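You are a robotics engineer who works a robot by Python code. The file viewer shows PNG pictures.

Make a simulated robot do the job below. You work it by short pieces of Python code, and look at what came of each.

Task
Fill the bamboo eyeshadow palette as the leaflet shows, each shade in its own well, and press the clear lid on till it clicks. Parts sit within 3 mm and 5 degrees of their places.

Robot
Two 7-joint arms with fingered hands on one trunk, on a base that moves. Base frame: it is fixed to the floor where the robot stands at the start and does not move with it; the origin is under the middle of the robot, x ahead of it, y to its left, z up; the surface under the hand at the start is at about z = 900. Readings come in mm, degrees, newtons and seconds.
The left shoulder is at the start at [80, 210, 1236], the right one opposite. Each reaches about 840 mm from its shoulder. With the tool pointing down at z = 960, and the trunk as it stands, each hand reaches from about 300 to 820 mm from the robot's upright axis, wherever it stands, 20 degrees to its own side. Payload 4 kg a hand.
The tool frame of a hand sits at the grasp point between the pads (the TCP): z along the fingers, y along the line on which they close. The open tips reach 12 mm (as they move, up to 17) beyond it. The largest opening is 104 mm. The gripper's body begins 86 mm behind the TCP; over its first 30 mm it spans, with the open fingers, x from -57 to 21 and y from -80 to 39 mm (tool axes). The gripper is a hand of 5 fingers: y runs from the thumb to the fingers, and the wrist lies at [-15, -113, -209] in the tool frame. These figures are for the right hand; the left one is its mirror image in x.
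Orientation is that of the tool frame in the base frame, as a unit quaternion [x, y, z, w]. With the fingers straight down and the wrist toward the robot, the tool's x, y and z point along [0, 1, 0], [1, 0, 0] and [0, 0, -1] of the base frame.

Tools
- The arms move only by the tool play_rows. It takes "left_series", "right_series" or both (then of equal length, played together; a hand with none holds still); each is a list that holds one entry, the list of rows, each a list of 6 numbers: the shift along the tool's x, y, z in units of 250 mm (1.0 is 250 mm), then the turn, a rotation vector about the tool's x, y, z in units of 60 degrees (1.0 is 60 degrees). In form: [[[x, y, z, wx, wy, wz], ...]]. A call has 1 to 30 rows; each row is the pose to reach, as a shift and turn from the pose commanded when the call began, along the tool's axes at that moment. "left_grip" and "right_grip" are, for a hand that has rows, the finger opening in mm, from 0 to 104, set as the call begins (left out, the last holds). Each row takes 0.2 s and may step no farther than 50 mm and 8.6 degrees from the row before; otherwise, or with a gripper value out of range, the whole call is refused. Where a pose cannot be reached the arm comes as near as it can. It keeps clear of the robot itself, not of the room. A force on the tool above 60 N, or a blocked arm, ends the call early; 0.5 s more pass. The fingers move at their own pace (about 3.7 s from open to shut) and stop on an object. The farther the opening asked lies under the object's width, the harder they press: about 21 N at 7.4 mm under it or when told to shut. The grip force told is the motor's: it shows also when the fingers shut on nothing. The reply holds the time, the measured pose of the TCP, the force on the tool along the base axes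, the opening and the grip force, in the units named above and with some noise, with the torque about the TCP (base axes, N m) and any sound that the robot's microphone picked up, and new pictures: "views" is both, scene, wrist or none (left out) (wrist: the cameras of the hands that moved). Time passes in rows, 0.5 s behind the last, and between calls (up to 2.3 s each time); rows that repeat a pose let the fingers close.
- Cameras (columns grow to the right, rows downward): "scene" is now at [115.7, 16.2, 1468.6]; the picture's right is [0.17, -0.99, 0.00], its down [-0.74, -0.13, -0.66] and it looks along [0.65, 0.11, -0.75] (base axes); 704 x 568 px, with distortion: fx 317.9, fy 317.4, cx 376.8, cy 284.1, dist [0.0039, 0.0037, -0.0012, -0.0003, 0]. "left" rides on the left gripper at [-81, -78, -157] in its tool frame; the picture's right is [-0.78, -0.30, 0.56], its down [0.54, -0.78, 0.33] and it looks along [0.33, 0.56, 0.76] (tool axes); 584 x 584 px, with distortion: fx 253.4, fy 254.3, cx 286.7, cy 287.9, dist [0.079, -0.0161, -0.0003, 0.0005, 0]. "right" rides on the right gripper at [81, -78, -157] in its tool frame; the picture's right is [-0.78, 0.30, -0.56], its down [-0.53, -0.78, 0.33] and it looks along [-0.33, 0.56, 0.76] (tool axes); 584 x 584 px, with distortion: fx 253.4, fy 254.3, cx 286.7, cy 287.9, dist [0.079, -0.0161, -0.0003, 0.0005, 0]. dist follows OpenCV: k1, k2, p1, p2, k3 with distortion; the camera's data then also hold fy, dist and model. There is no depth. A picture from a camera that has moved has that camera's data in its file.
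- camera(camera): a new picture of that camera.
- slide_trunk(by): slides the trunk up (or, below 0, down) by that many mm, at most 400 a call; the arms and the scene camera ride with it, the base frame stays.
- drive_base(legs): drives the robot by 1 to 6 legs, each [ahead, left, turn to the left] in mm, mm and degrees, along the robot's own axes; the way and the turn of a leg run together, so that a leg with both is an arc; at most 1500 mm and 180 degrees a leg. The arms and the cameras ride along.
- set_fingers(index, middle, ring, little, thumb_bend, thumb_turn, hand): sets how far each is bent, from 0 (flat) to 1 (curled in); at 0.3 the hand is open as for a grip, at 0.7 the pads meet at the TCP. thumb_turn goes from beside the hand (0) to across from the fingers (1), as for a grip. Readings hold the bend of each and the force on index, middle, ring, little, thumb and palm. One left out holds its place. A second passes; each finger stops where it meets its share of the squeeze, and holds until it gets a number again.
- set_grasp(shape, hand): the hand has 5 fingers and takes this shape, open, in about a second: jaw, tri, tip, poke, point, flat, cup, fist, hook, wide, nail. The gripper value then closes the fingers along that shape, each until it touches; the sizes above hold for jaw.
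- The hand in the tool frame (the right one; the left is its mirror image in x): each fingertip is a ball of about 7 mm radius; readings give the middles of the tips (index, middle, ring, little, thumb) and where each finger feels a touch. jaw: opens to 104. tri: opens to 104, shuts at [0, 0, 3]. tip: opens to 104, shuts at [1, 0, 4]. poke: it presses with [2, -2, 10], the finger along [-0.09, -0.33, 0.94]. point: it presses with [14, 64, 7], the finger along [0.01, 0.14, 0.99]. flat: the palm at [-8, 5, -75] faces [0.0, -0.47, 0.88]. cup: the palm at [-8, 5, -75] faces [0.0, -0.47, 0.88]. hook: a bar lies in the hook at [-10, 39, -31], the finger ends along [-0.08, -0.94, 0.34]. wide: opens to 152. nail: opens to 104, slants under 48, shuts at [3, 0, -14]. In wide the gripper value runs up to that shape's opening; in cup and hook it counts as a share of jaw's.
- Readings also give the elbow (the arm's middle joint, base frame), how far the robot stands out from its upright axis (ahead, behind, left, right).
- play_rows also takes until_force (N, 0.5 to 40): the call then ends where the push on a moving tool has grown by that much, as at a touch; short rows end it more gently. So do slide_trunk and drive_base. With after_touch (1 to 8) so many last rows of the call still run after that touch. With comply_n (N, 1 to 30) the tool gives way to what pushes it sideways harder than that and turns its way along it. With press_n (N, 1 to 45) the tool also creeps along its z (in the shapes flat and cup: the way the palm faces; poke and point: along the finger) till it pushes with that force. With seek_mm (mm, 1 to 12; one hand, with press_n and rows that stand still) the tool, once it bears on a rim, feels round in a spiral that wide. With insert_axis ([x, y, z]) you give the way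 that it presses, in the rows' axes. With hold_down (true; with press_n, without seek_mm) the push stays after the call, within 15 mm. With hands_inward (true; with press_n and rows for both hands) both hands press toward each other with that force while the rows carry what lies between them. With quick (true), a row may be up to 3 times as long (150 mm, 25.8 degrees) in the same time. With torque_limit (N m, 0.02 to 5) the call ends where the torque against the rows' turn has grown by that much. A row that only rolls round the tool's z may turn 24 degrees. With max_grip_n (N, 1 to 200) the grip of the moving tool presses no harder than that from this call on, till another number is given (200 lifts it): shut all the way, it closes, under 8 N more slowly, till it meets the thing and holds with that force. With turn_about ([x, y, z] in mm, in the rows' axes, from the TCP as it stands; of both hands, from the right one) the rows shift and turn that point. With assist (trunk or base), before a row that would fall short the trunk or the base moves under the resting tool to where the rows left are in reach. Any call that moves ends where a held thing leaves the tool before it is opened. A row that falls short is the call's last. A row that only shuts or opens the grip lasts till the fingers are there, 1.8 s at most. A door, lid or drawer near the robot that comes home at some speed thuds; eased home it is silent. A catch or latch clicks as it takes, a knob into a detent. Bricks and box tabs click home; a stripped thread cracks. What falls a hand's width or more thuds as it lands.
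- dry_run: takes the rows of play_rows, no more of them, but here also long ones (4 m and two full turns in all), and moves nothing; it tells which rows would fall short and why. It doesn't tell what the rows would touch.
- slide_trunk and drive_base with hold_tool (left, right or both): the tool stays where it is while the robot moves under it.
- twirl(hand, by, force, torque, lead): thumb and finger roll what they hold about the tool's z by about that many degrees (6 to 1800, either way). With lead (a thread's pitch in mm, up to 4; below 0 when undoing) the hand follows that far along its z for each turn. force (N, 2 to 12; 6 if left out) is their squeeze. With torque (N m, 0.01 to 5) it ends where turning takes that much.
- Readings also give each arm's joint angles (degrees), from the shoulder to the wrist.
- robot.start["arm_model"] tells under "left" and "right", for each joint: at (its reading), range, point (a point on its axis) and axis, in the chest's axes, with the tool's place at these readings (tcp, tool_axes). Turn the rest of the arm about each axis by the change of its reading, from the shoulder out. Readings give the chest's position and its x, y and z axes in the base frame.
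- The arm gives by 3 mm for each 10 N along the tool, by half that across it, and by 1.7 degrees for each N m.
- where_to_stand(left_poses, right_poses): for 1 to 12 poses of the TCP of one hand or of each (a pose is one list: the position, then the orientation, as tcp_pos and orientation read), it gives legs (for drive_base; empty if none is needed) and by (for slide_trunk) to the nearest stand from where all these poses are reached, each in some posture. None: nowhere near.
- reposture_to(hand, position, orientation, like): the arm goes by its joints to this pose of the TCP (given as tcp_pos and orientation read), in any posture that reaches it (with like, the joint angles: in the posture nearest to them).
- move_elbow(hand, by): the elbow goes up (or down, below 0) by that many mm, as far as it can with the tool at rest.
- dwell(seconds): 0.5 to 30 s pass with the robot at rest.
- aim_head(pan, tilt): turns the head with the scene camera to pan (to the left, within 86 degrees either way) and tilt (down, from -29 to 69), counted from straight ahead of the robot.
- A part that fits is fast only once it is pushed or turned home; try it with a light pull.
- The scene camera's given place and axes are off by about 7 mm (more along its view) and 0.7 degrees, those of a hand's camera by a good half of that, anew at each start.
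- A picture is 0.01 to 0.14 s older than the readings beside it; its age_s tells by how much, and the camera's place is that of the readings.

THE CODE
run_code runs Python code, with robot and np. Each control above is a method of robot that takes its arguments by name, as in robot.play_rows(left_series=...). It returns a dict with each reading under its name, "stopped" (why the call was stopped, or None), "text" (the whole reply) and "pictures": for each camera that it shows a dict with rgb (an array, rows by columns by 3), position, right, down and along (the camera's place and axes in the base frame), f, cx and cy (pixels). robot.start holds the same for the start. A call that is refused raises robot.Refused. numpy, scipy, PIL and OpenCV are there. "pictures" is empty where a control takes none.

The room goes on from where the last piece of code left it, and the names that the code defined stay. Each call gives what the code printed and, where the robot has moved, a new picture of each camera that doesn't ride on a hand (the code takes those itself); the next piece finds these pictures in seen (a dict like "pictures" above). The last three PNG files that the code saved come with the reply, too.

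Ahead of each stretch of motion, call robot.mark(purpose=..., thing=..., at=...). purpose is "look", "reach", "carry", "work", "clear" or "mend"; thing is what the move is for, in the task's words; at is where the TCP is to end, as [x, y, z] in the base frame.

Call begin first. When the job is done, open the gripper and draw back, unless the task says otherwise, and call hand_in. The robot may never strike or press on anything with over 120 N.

Request:
begin()

```text
The code runs in /workdir/runs/start0.
time: 0.0
left_tcp_pos: [394.3, 298.2, 1212.0]
left_orientation: [0.707, 0.707, 0.0, 0.0]
left_contact_force: [-0.9, -0.5, 0.2]
left_moment: [0.01, 0.04, -0.05]
left_width: 103.7
left_finger_force: 0.0
left_shape: jaw
left_bend: [0.3, 0.3, 0.3, 0.3, 0.3, 0.97]
left_finger forces: [0.1, 0.0, 0.1, 0.0, 0.1, 0.0]
left_fingertips: [[-5.5, 58.0, 2.9], [11.0, 59.4, 4.3], [27.2, 60.0, 0.4], [42.8, 56.4, -18.7], [-0.2, -59.2, 2.7]]
left_joint angles: [65.5, 84.6, -34.6, 114.9, 79.9, -115.3, 36.0]
left_elbow: [190.1, 485.4, 1190.3]
right_tcp_pos: [485.5, -84.2, 1149.5]
right_orientation: [0.707, 0.707, -0.001, 0.0]
right_contact_force: [0.4, -0.1, -0.7]
right_moment: [-0.01, 0.02, 0.0]
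right_width: 103.9
right_finger_force: 0.1
right_shape: jaw
right_bend: [0.3, 0.3, 0.3, 0.3, 0.3, 0.97]
right_finger forces: [0.1, 0.1, 0.0, 0.1, 0.0, 0.1]
right_fingertips: [[5.9, 58.6, 2.9], [-10.8, 59.2, 4.3], [-28.0, 59.3, -0.3], [-43.6, 57.4, -19.2], [0.1, -59.4, 2.5]]
right_joint angles: [-46.5, 65.8, 30.8, 105.0, -47.0, -115.4, -17.1]
right_elbow: [253.4, -8.3, 1100.3]
trunk travel left (down, up): [-611.0, 229.0]
robot x, y, heading: [4.1, -0.4, -0.2]
stands out: [562.0, 270.0, 562.0, 300.0]
chest position: [2.9, 1.8, 1235.0]
chest axes: [[1.0, 0.0, -0.0023], [0.0, 1.0, -0.0014], [0.0023, 0.0014, 1.0]]
head pan, tilt: [9.7, 48.8]
at 0 s; pictures: scene
```

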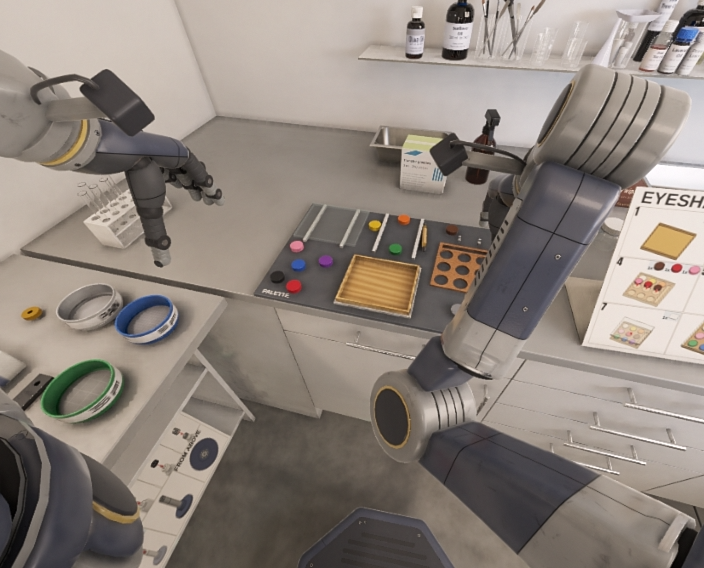

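```python
from PIL import Image
import cv2, json
def save(p,name,scale=1,crop=None):
    im=Image.fromarray(p['rgb'])
    if crop: im=im.crop(crop)
    if scale!=1: im=im.resize((int(im.width*scale),int(im.height*scale)),Image.LANCZOS)
    im.save(name)
print(robot.start.keys())
print(robot.start['arm_model'])
P0={}
for c in ['scene','left','right']:
    r=robot.camera(camera=c)
    p=r['pictures'][c]; P0[c]=p
    print({k:v for k,v in p.items() if k!='rgb'})
save(P0['scene'],'s.png',4,(240,170,520,350))
save(P0['left'],'l.png',2); save(P0['right'],'r.png',2)
```

```text
dict_keys(['stopped', 'text', 'time', 'left_tcp_pos', 'left_orientation', 'left_contact_force', 'left_moment', 'left_width', 'left_finger_force', 'left_shape', 'left_bend', 'left_finger forces', 'left_fingertips', 'left_joint angles', 'left_elbow', 'right_tcp_pos', 'right_orientation', 'right_contact_force', 'right_moment', 'right_width', 'right_finger_force', 'right_shape', 'right_bend', 'right_finger forces', 'right_fingertips', 'right_joint angles', 'right_elbow', 'trunk travel left (down, up)', 'robot x, y, heading', 'stands out', 'chest position', 'chest axes', 'head pan, tilt', 'pictures', 'arm_model'])
{'left': {'at': [65.53, 84.65, -34.65, 114.92, 79.9, -115.34, 35.97], 'range': [[-107.0, 107.0], [-66.0, 124.0], [-147.0, 147.0], [2.0, 147.0], [-164.0, 164.0], [-115.0, 115.0], [-172.0, 172.0]], 'point': [[77.0, 208.1, 70.6], [77.1, 208.2, 0.6], [114.3, 289.8, -7.6], [190.0, 483.5, -43.1], [208.8, 417.3, 26.7], [274.7, 308.5, 186.2], [317.1, 308.6, 130.5]], 'axis': [[-0.0023, -0.0014, 1.0], [0.9102, -0.4142, 0.0015], [-0.4126, -0.9064, 0.091], [0.7281, -0.3882, -0.5649], [-0.3226, 0.5331, -0.7821], [-0.4677, -0.8082, -0.358], [-0.6057, -0.0019, 0.7957]], 'slides': [False, False, False, False, False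, False, False], 'tcp': [389.1, 294.0, -22.5], 'tool_axes': [[0.0004, 1.0, 0.0027], [1.0, -0.0004, 0.0049], [0.0049, 0.0027, -1.0]]}, 'right': {'at': [-46.51, 65.77, 30.84, 105.02, -47.02, -115.38, -17.06], 'range': [[-107.0, 107.0], [-66.0, 124.0], [-147.0, 147.0], [2.0, 147.0], [-164.0, 164.0], [-115.0, 115.0], [-172.0, 172.0]], 'point': [[77.0, -211.9, 70.0], [77.2, -211.8, 0.0], [133.7, -152.2, -36.7], [253.5, -11.1, -138.1], [279.3, -49.0, -51.4], [366.8, -103.4, 124.7], [409.1, -103.3, 68.9]], 'axis': [[0.0023, 0.0014, -1.0], [0.7255, -0.6882, 0.0007], [0.6286, 0.6622, -0.408], [0.4792, -0.7429, -0.4675], [0.4288, -0.2666, 0.8632], [-0.2336, -0.9557, -0.1791], [0.6046, 0.0014, -0.7966]], 'slides': [False, False, False, False, False, False, False], 'tcp': [481.0, -88.0, -84.1], 'tool_axes': [[0.0, 1.0, 0.0018], [1.0, 0.0, 0.0034], [0.0034, 0.0018, -1.0]]}}
{'position': array([ 115.7,   16.2, 1468.6]), 'right': array([ 0.1689, -0.9856,  0.001 ]), 'down': array([-0.7431, -0.128 , -0.6568]), 'along': array([ 0.6475,  0.1102, -0.7541]), 'f': 317.9, 'cx': 376.8, 'cy': 284.1, 'fy': 317.4, 'dist': array([ 0.0039,  0.0037, -0.0012, -0.0003,  0.    ]), 'model': 'radial', 'age_s': 0.034}
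{'position': array([ 315.9,  215.4, 1367.8]), 'right': array([-0.297 , -0.777 , -0.5551]), 'down': array([-0.7769,  0.5345, -0.3325]), 'along': array([ 0.5551,  0.3325, -0.7625]), 'f': 253.4, 'cx': 286.7, 'cy': 287.9, 'fy': 254.3, 'dist': array([ 0.079 , -0.0161, -0.0003,  0.0005,  0.    ]), 'model': 'radial', 'age_s': 0.051}
{'position': array([ 407.4,   -1.9, 1308.3]), 'right': array([ 0.2976, -0.7759,  0.5561]), 'down': array([-0.7769, -0.5355, -0.3313]), 'along': array([ 0.5549, -0.3334, -0.7622]), 'f': 253.4, 'cx': 286.7, 'cy': 287.9, 'fy': 254.3, 'dist': array([ 0.079 , -0.0161, -0.0003,  0.0005,  0.    ]), 'model': 'radial', 'age_s': 0.031}
at 0 s; pictures: s.png, l.png, r.png
```

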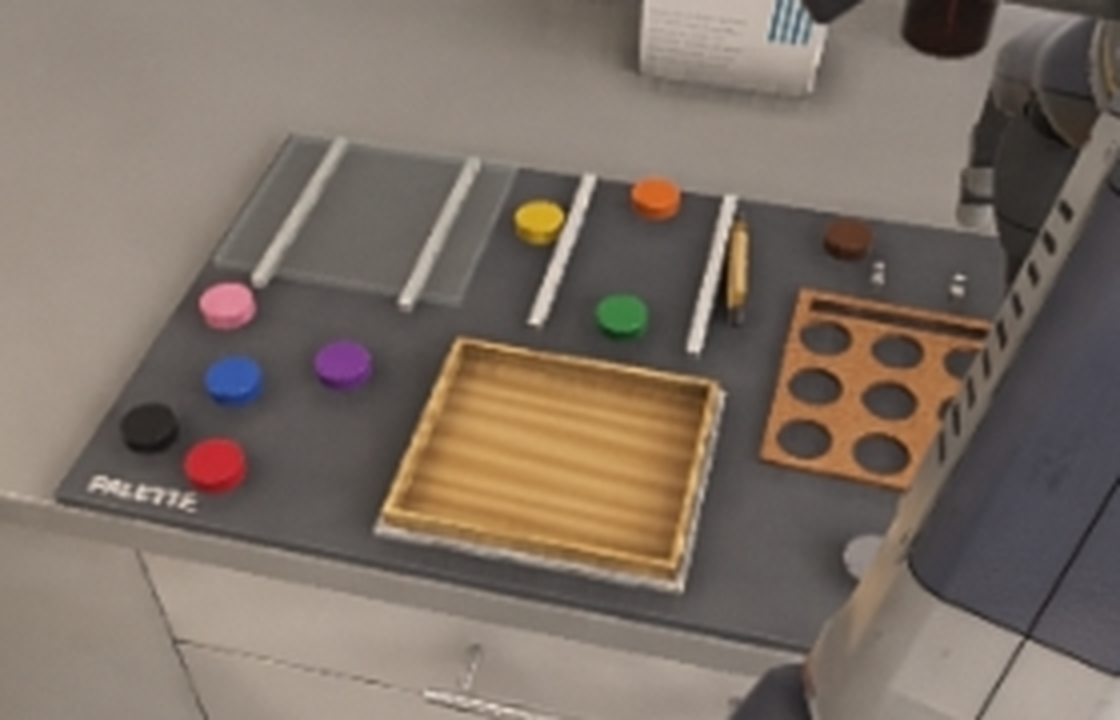

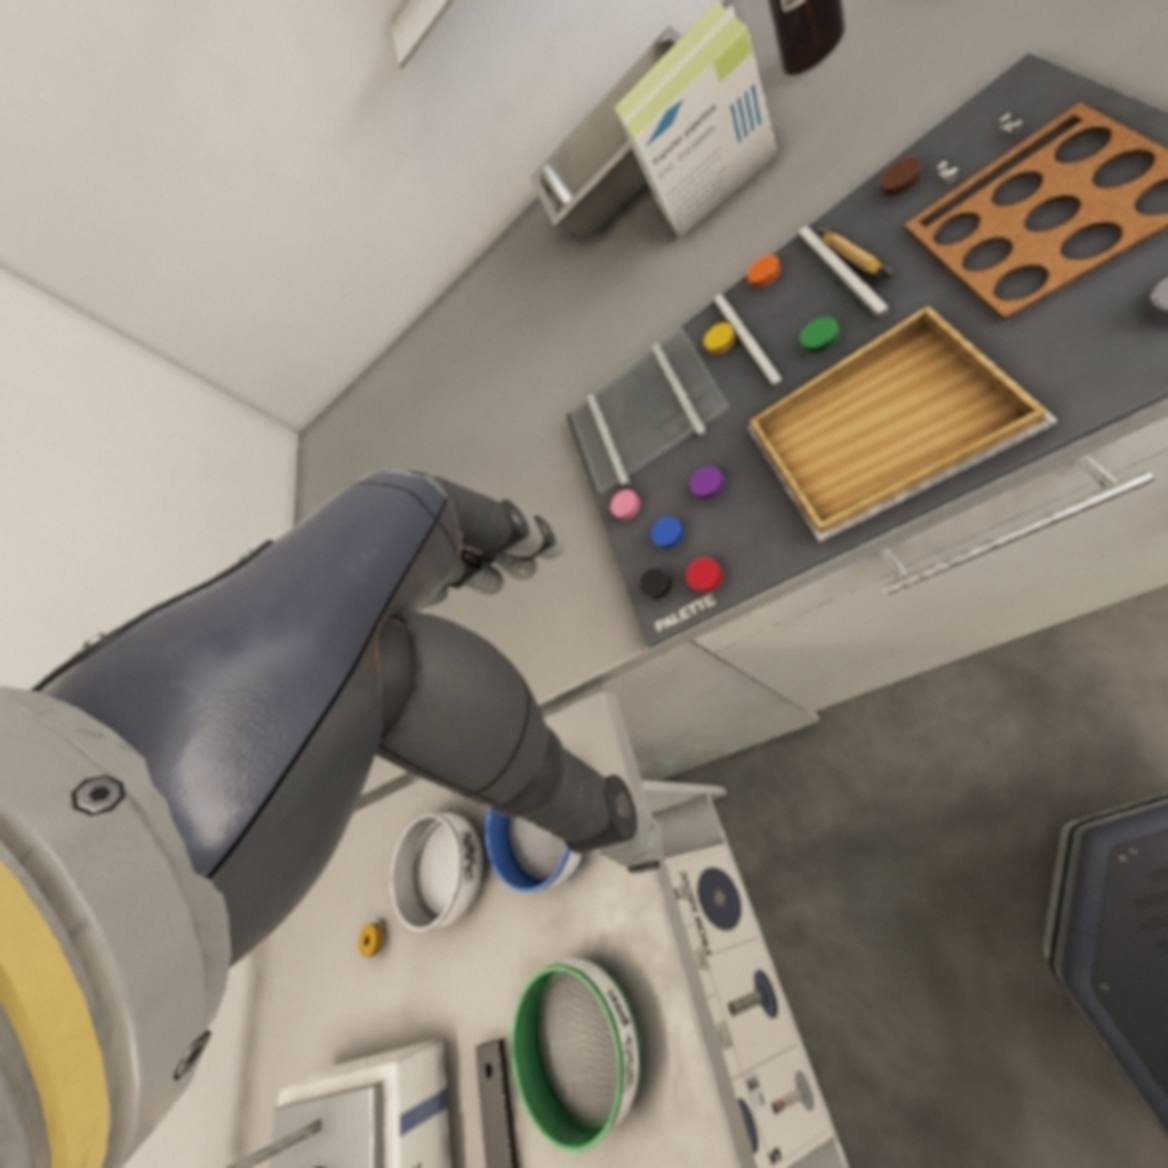

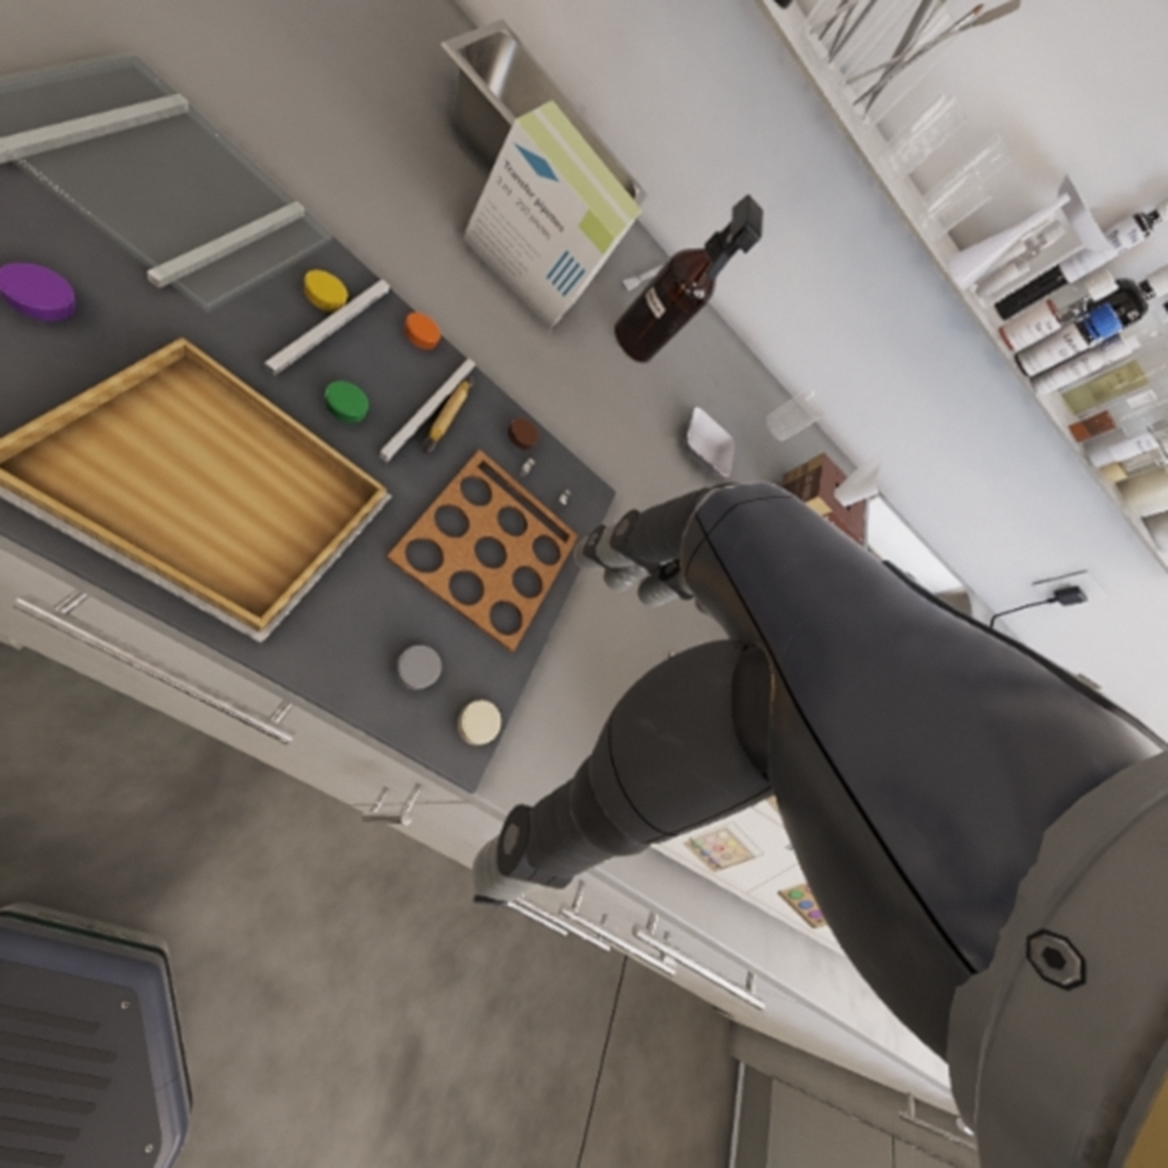

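```python
robot.mark(purpose="look",thing="leaflet",at=[485.5,-84.2,1149.5])
r=robot.aim_head(pan=-48,tilt=33)
p=r['pictures']['scene']; PL=p
print({k:v for k,v in p.items() if k!='rgb'})
save(p,'s.png',4,(250,170,530,400))
```

```text
{'position': array([  97.6,  -69.2, 1493.6]), 'right': array([-0.7437, -0.6685,  0.0026]), 'down': array([-0.3668,  0.4047, -0.8376]), 'along': array([ 0.5589, -0.6239, -0.5462]), 'f': 317.9, 'cx': 376.8, 'cy': 284.1, 'fy': 317.4, 'dist': array([ 0.0039,  0.0037, -0.0012, -0.0003,  0.    ]), 'model': 'radial', 'age_s': 0.038}
at 2 s; pictures: scene, s.png
```

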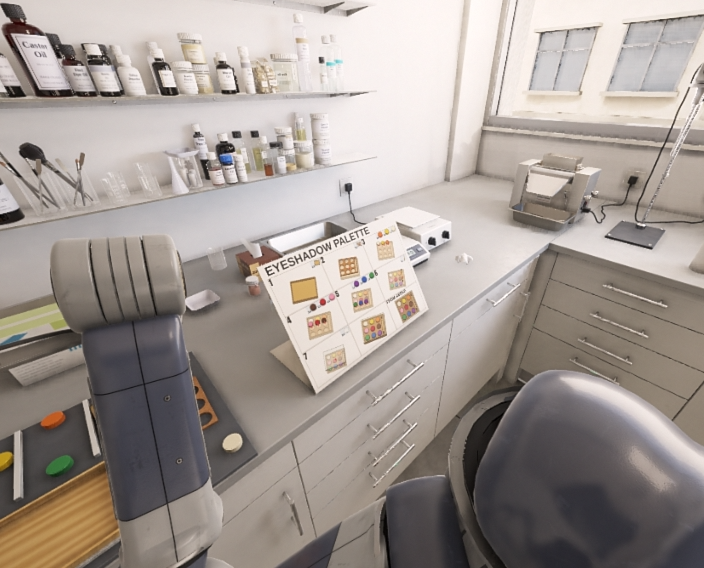

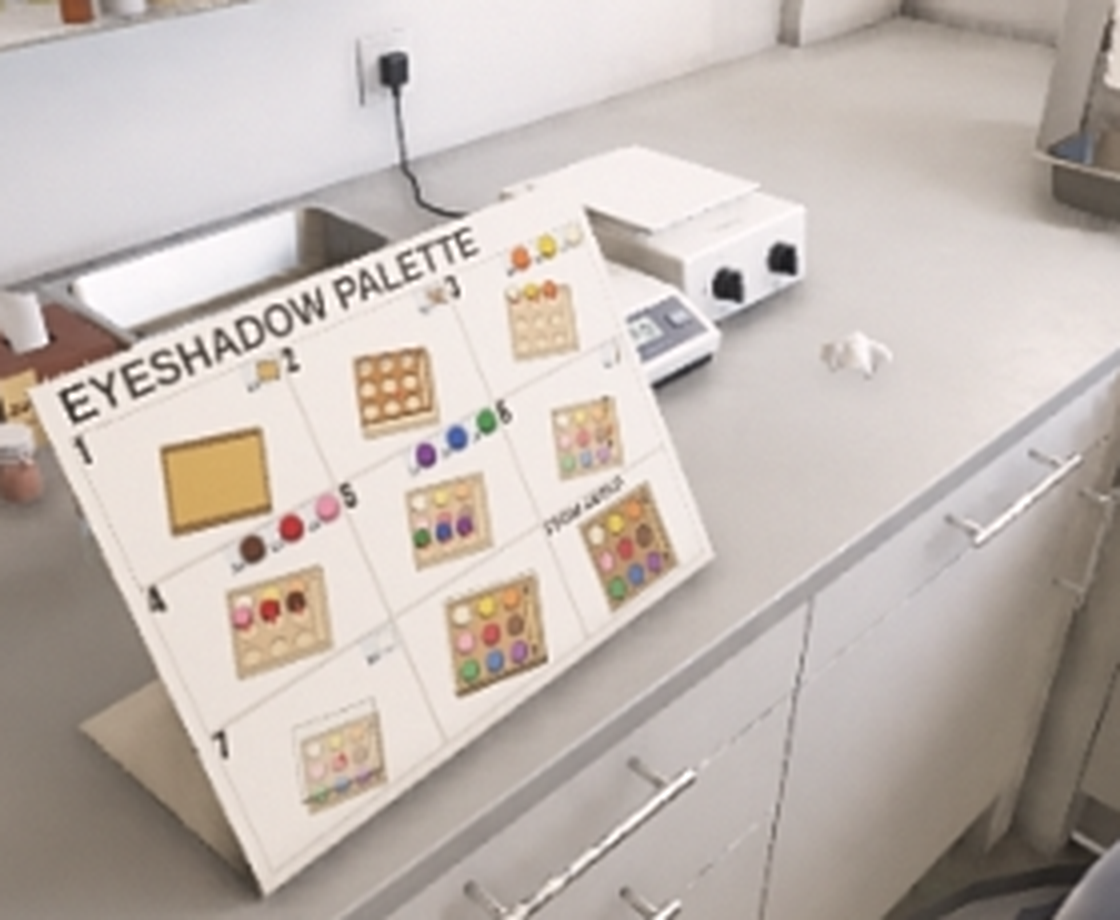

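```python
def shot(c,n=4):
    ps=[robot.camera(camera=c)['pictures'][c] for i in range(n)]
    p=dict(ps[-1]); p['rgb']=np.mean([q['rgb'].astype(float) for q in ps],0).round().astype(np.uint8)
    for k in ['position','right','down','along']:
        p[k]=np.mean([q[k] for q in ps],0)
    return p
PL=shot('scene',8)
src=np.float32([[250+29/4,170+388/4],[250+575/4,170+190/4],[250+714/4,170+555/4],[250+265/4,170+895/4]])-0.5
dst=np.float32([[0,0],[1400,0],[1400,1000],[0,1000]])
H=cv2.getPerspectiveTransform(src,dst)
im=cv2.warpPerspective(PL['rgb'],H,(1400,1000),flags=cv2.INTER_LANCZOS4)
Image.fromarray(im).save('leaf.png')
save(P0['scene'],'s.png',6,(570,180,704,360))
```

```text
at 2 s; pictures: leaf.png, s.png
```

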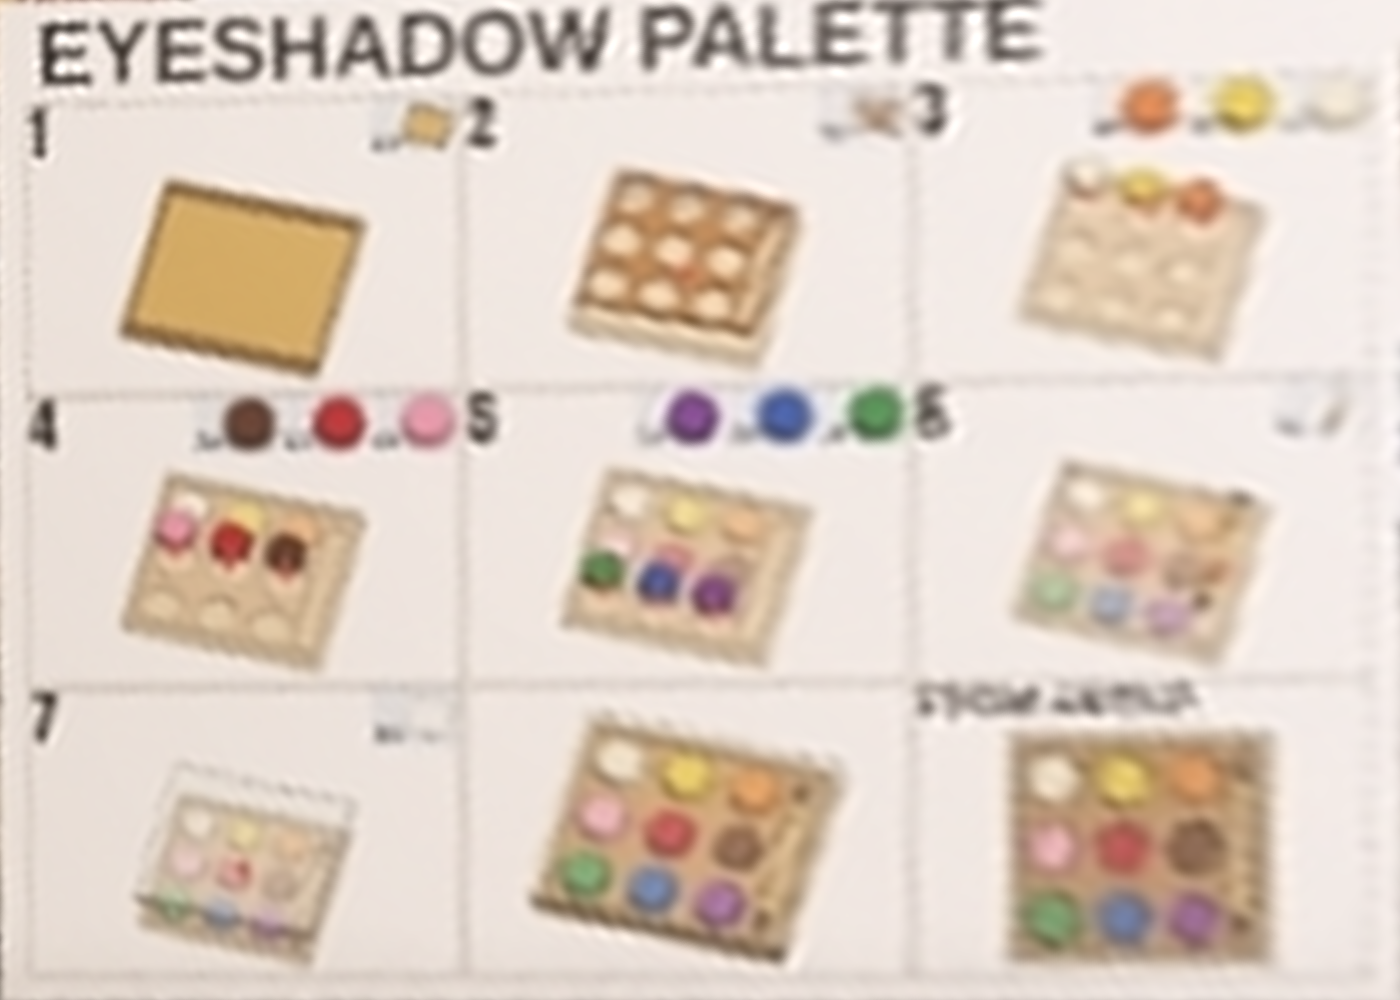

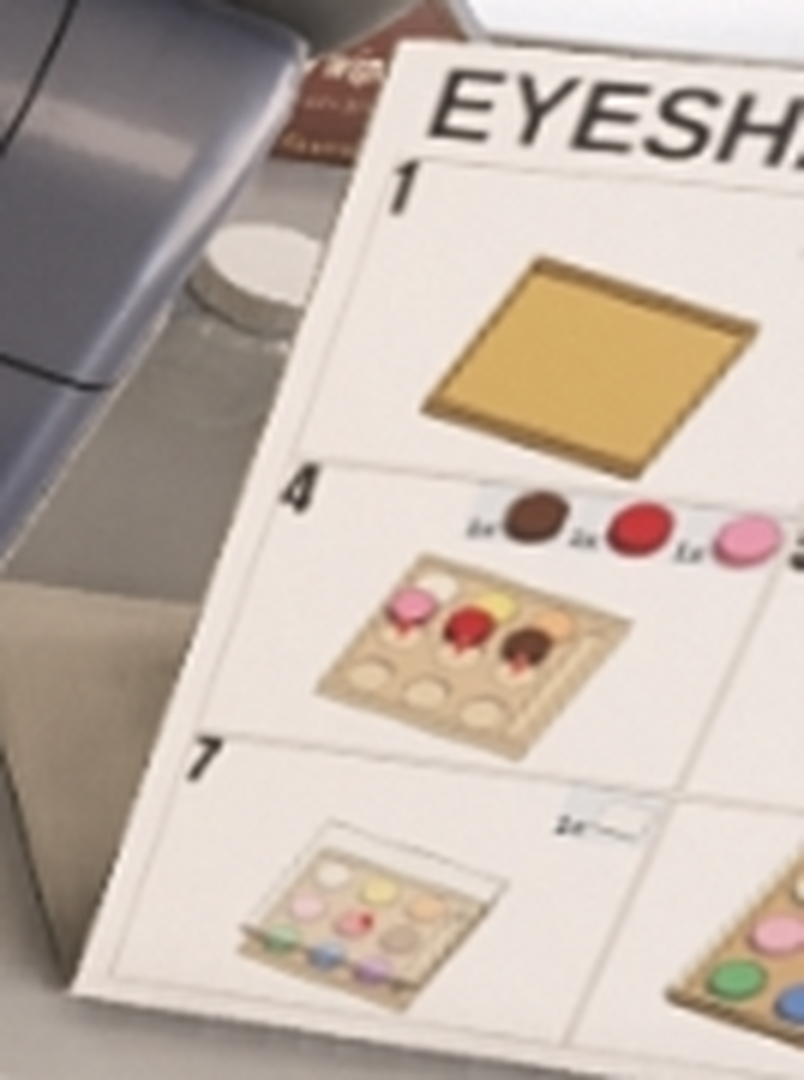

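```python
robot.mark(purpose="look",thing="palette parts",at=[485.5,-84.2,1149.5])
r=robot.aim_head(pan=8,tilt=52)
S1=shot('scene',8); L1=shot('left',8); R1=shot('right',8)
for p in (S1,L1,R1): print({k:v for k,v in p.items() if k in('position','right','down','along')})
def Kd(p): return np.array([[p['f'],0,p['cx']],[0,p['fy'],p['cy']],[0,0,1.]]),np.array(p['dist'],float)
def Rc(p):
    M=np.array([p['right'],p['down'],p['along']]); u,s,vt=np.linalg.svd(M); return u@vt
def proj(p,X):
    X=np.atleast_2d(np.array(X,float)); K,d=Kd(p)
    c=(X-p['position'])@Rc(p).T
    x=c[:,0]/c[:,2]; y=c[:,1]/c[:,2]; r2=x*x+y*y
    g=1+d[0]*r2+d[1]*r2*r2+d[4]*r2**3
    xd=x*g+2*d[2]*x*y+d[3]*(r2+2*x*x); yd=y*g+d[2]*(r2+2*y*y)+2*d[3]*x*y
    return np.stack([K[0,0]*xd+K[0,2],K[1,1]*yd+K[1,2]],1)
def ray(p,uv):
    K,d=Kd(p); uv=np.array(uv,float).reshape(-1,1,2)
    n=cv2.undistortPointsIter(uv,K,d,None,None,(3,50,1e-9)).reshape(-1,2)
    v=np.c_[n,np.ones(len(n))]@Rc(p); return v/np.linalg.norm(v,axis=1)[:,None]
def onz(p,uv,z):
    v=ray(p,uv); t=(z-p['position'][2])/v[:,2]; return p['position']+v*t[:,None]
def ortho(p,z,xr,yr,s=2,grid=20):
    xs=xr[1]-(np.arange(int((xr[1]-xr[0])*s)))/s; ys=yr[1]-(np.arange(int((yr[1]-yr[0])*s)))/s
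    Y,X=np.meshgrid(ys,xs); uv=proj(p,np.c_[X.ravel(),Y.ravel(),np.full(X.size,z)]).astype(np.float32)
    im=cv2.remap(p['rgb'],uv[:,0].reshape(X.shape),uv[:,1].reshape(X.shape),cv2.INTER_CUBIC).copy()
    if grid:
        for x in range(int(np.ceil(xr[0]/grid))*grid,int(xr[1]),grid):
            v=int((xr[1]-x)*s); cv2.line(im,(0,v),(8,v),(0,255,255),1); cv2.putText(im,str(x),(10,v+4),0,0.4,(0,255,255),1)
            for y in range(int(np.ceil(yr[0]/grid))*grid,int(yr[1]),grid):
                cv2.circle(im,(int((yr[1]-y)*s),v),1,(0,255,255),-1)
        for y in range(int(np.ceil(yr[0]/grid))*grid,int(yr[1]),grid):
            u=int((yr[1]-y)*s); cv2.putText(im,str(y),(u-12,12),0,0.35,(0,255,255),1)
    return im
for n,p in (('s',S1),('l',L1),('r',R1)):
    Image.fromarray(ortho(p,902,(420,860),(-300,360),2)).save(n+'.png')
```

```text
{'position': array([ 112.7,   13.1, 1464. ]), 'right': array([ 0.1372, -0.9905,  0.0011]), 'down': array([-0.7827, -0.1091, -0.6128]), 'along': array([ 0.6071,  0.0832, -0.7902])}
{'position': array([ 316.1,  215.5, 1368.2]), 'right': array([-0.2976, -0.7775, -0.5542]), 'down': array([-0.7773,  0.5343, -0.3322]), 'along': array([ 0.5544,  0.3319, -0.7633])}
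{'position': array([ 407.4,   -1.9, 1308.2]), 'right': array([ 0.2981, -0.7754,  0.5566]), 'down': array([-0.7773, -0.5357, -0.3299]), 'along': array([ 0.5541, -0.3342, -0.7625])}
at 3 s; pictures: scene, s.png, l.png, r.png
```

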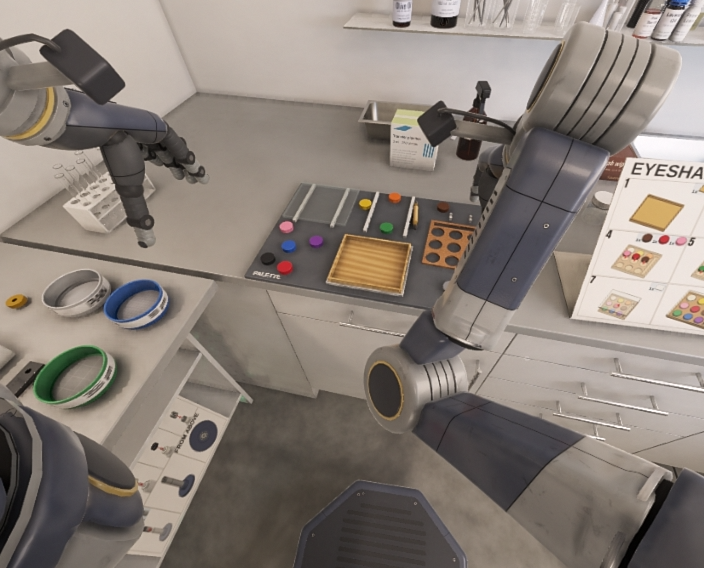

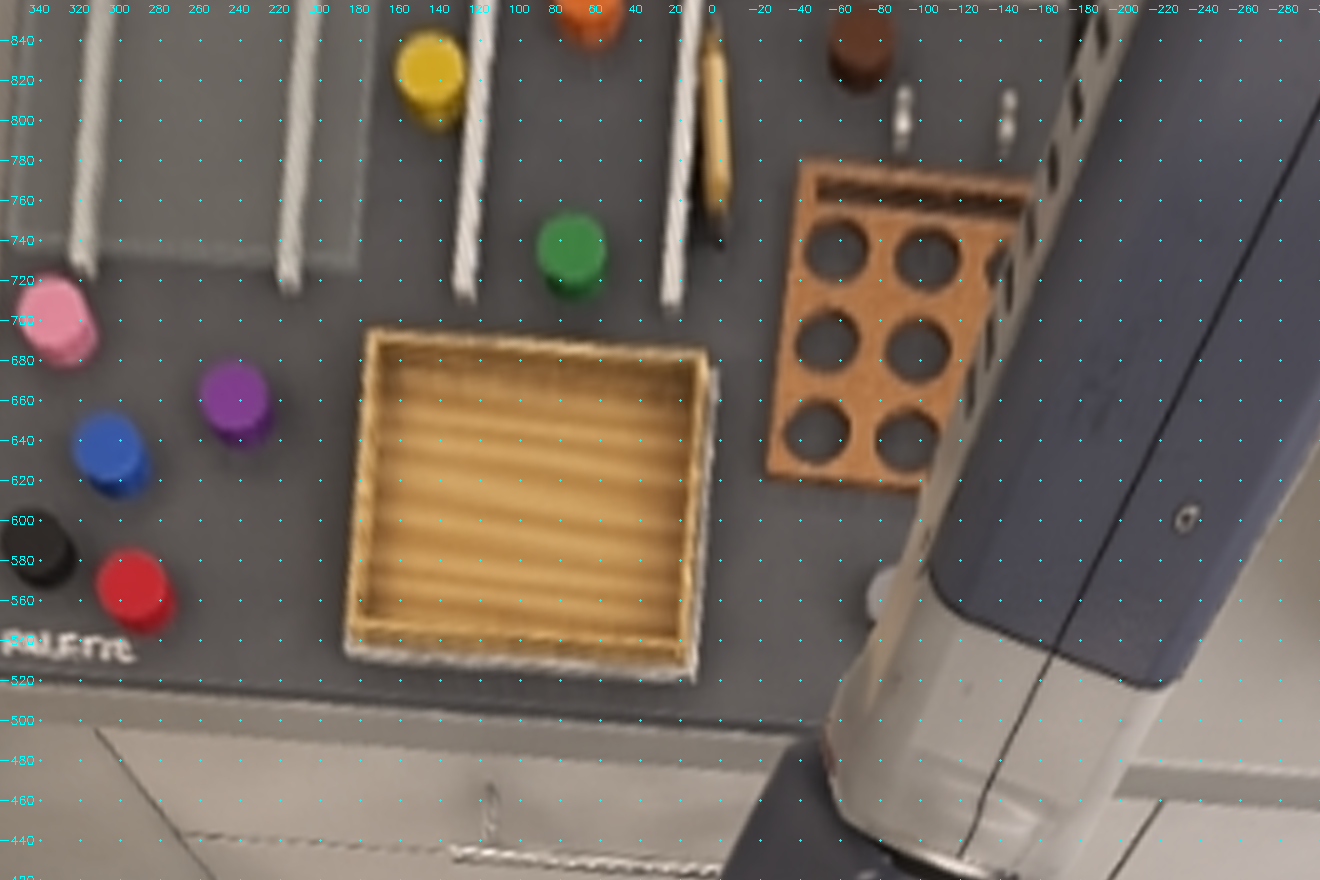

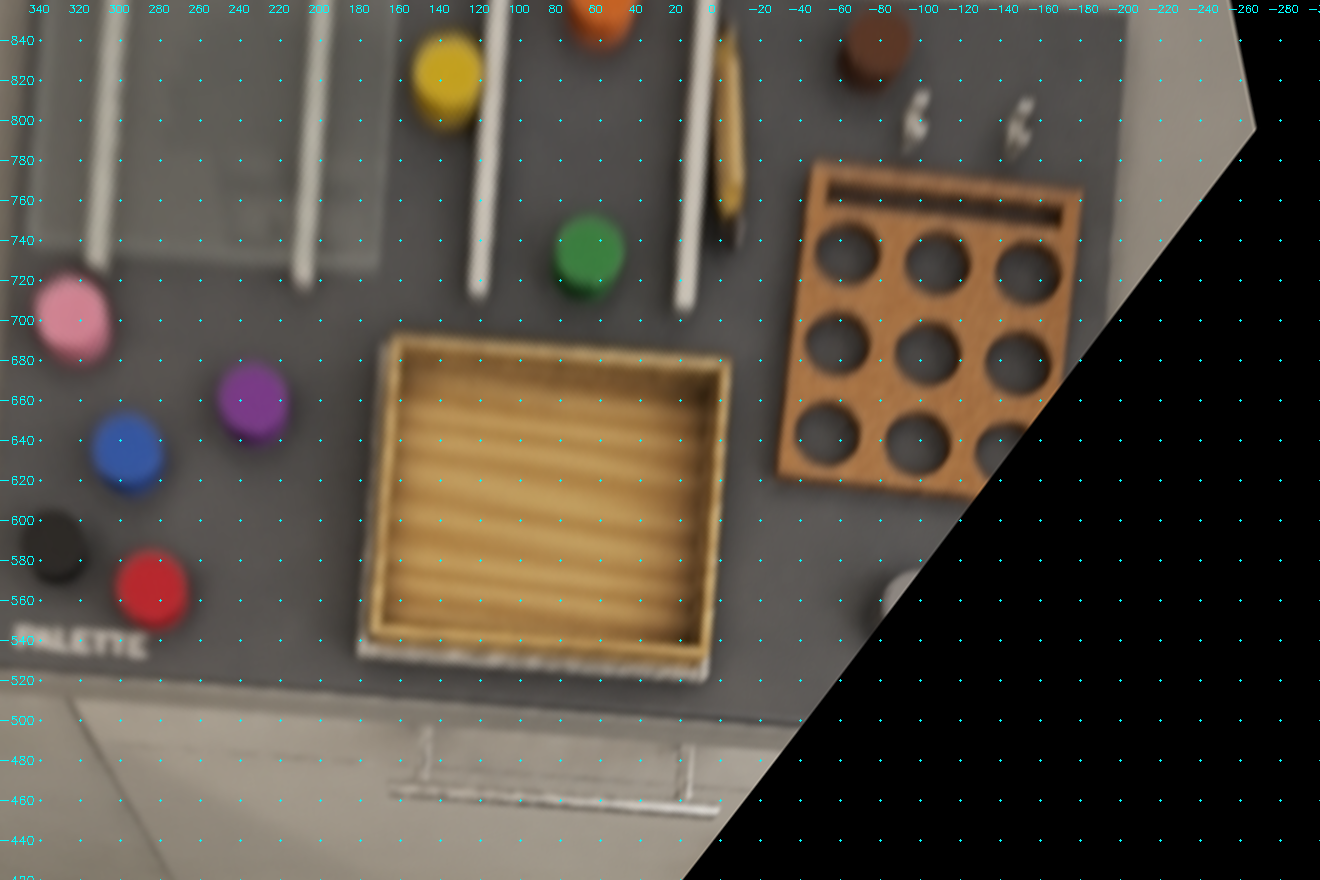

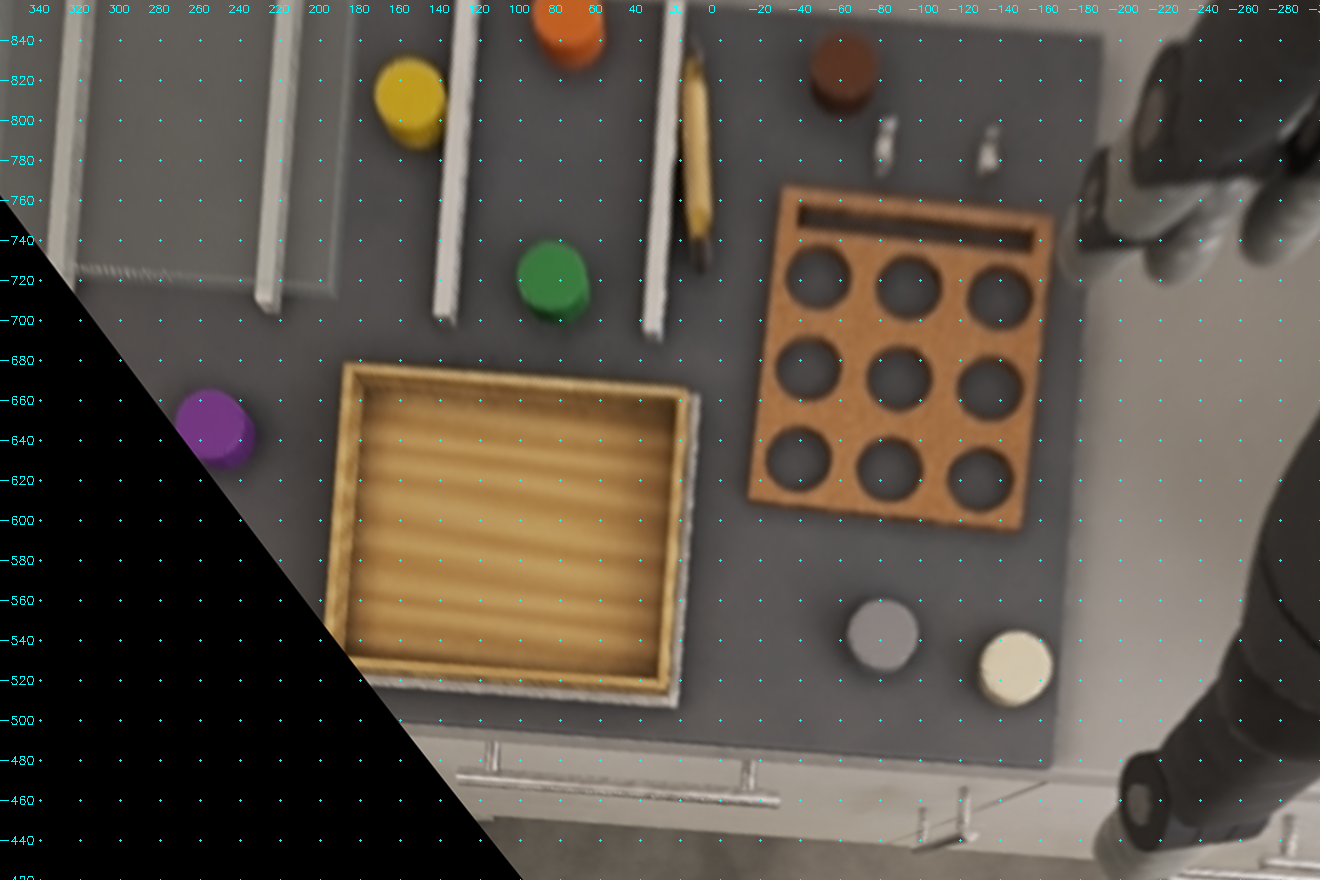

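```python
save(R1,'a.png',7,(0,10,200,190))
save(R1,'b.png',8,(170,160,330,340))
save(R1,'c.png',6,(0,160,220,330))
```

```text
at 3 s; pictures: a.png, b.png, c.png
```

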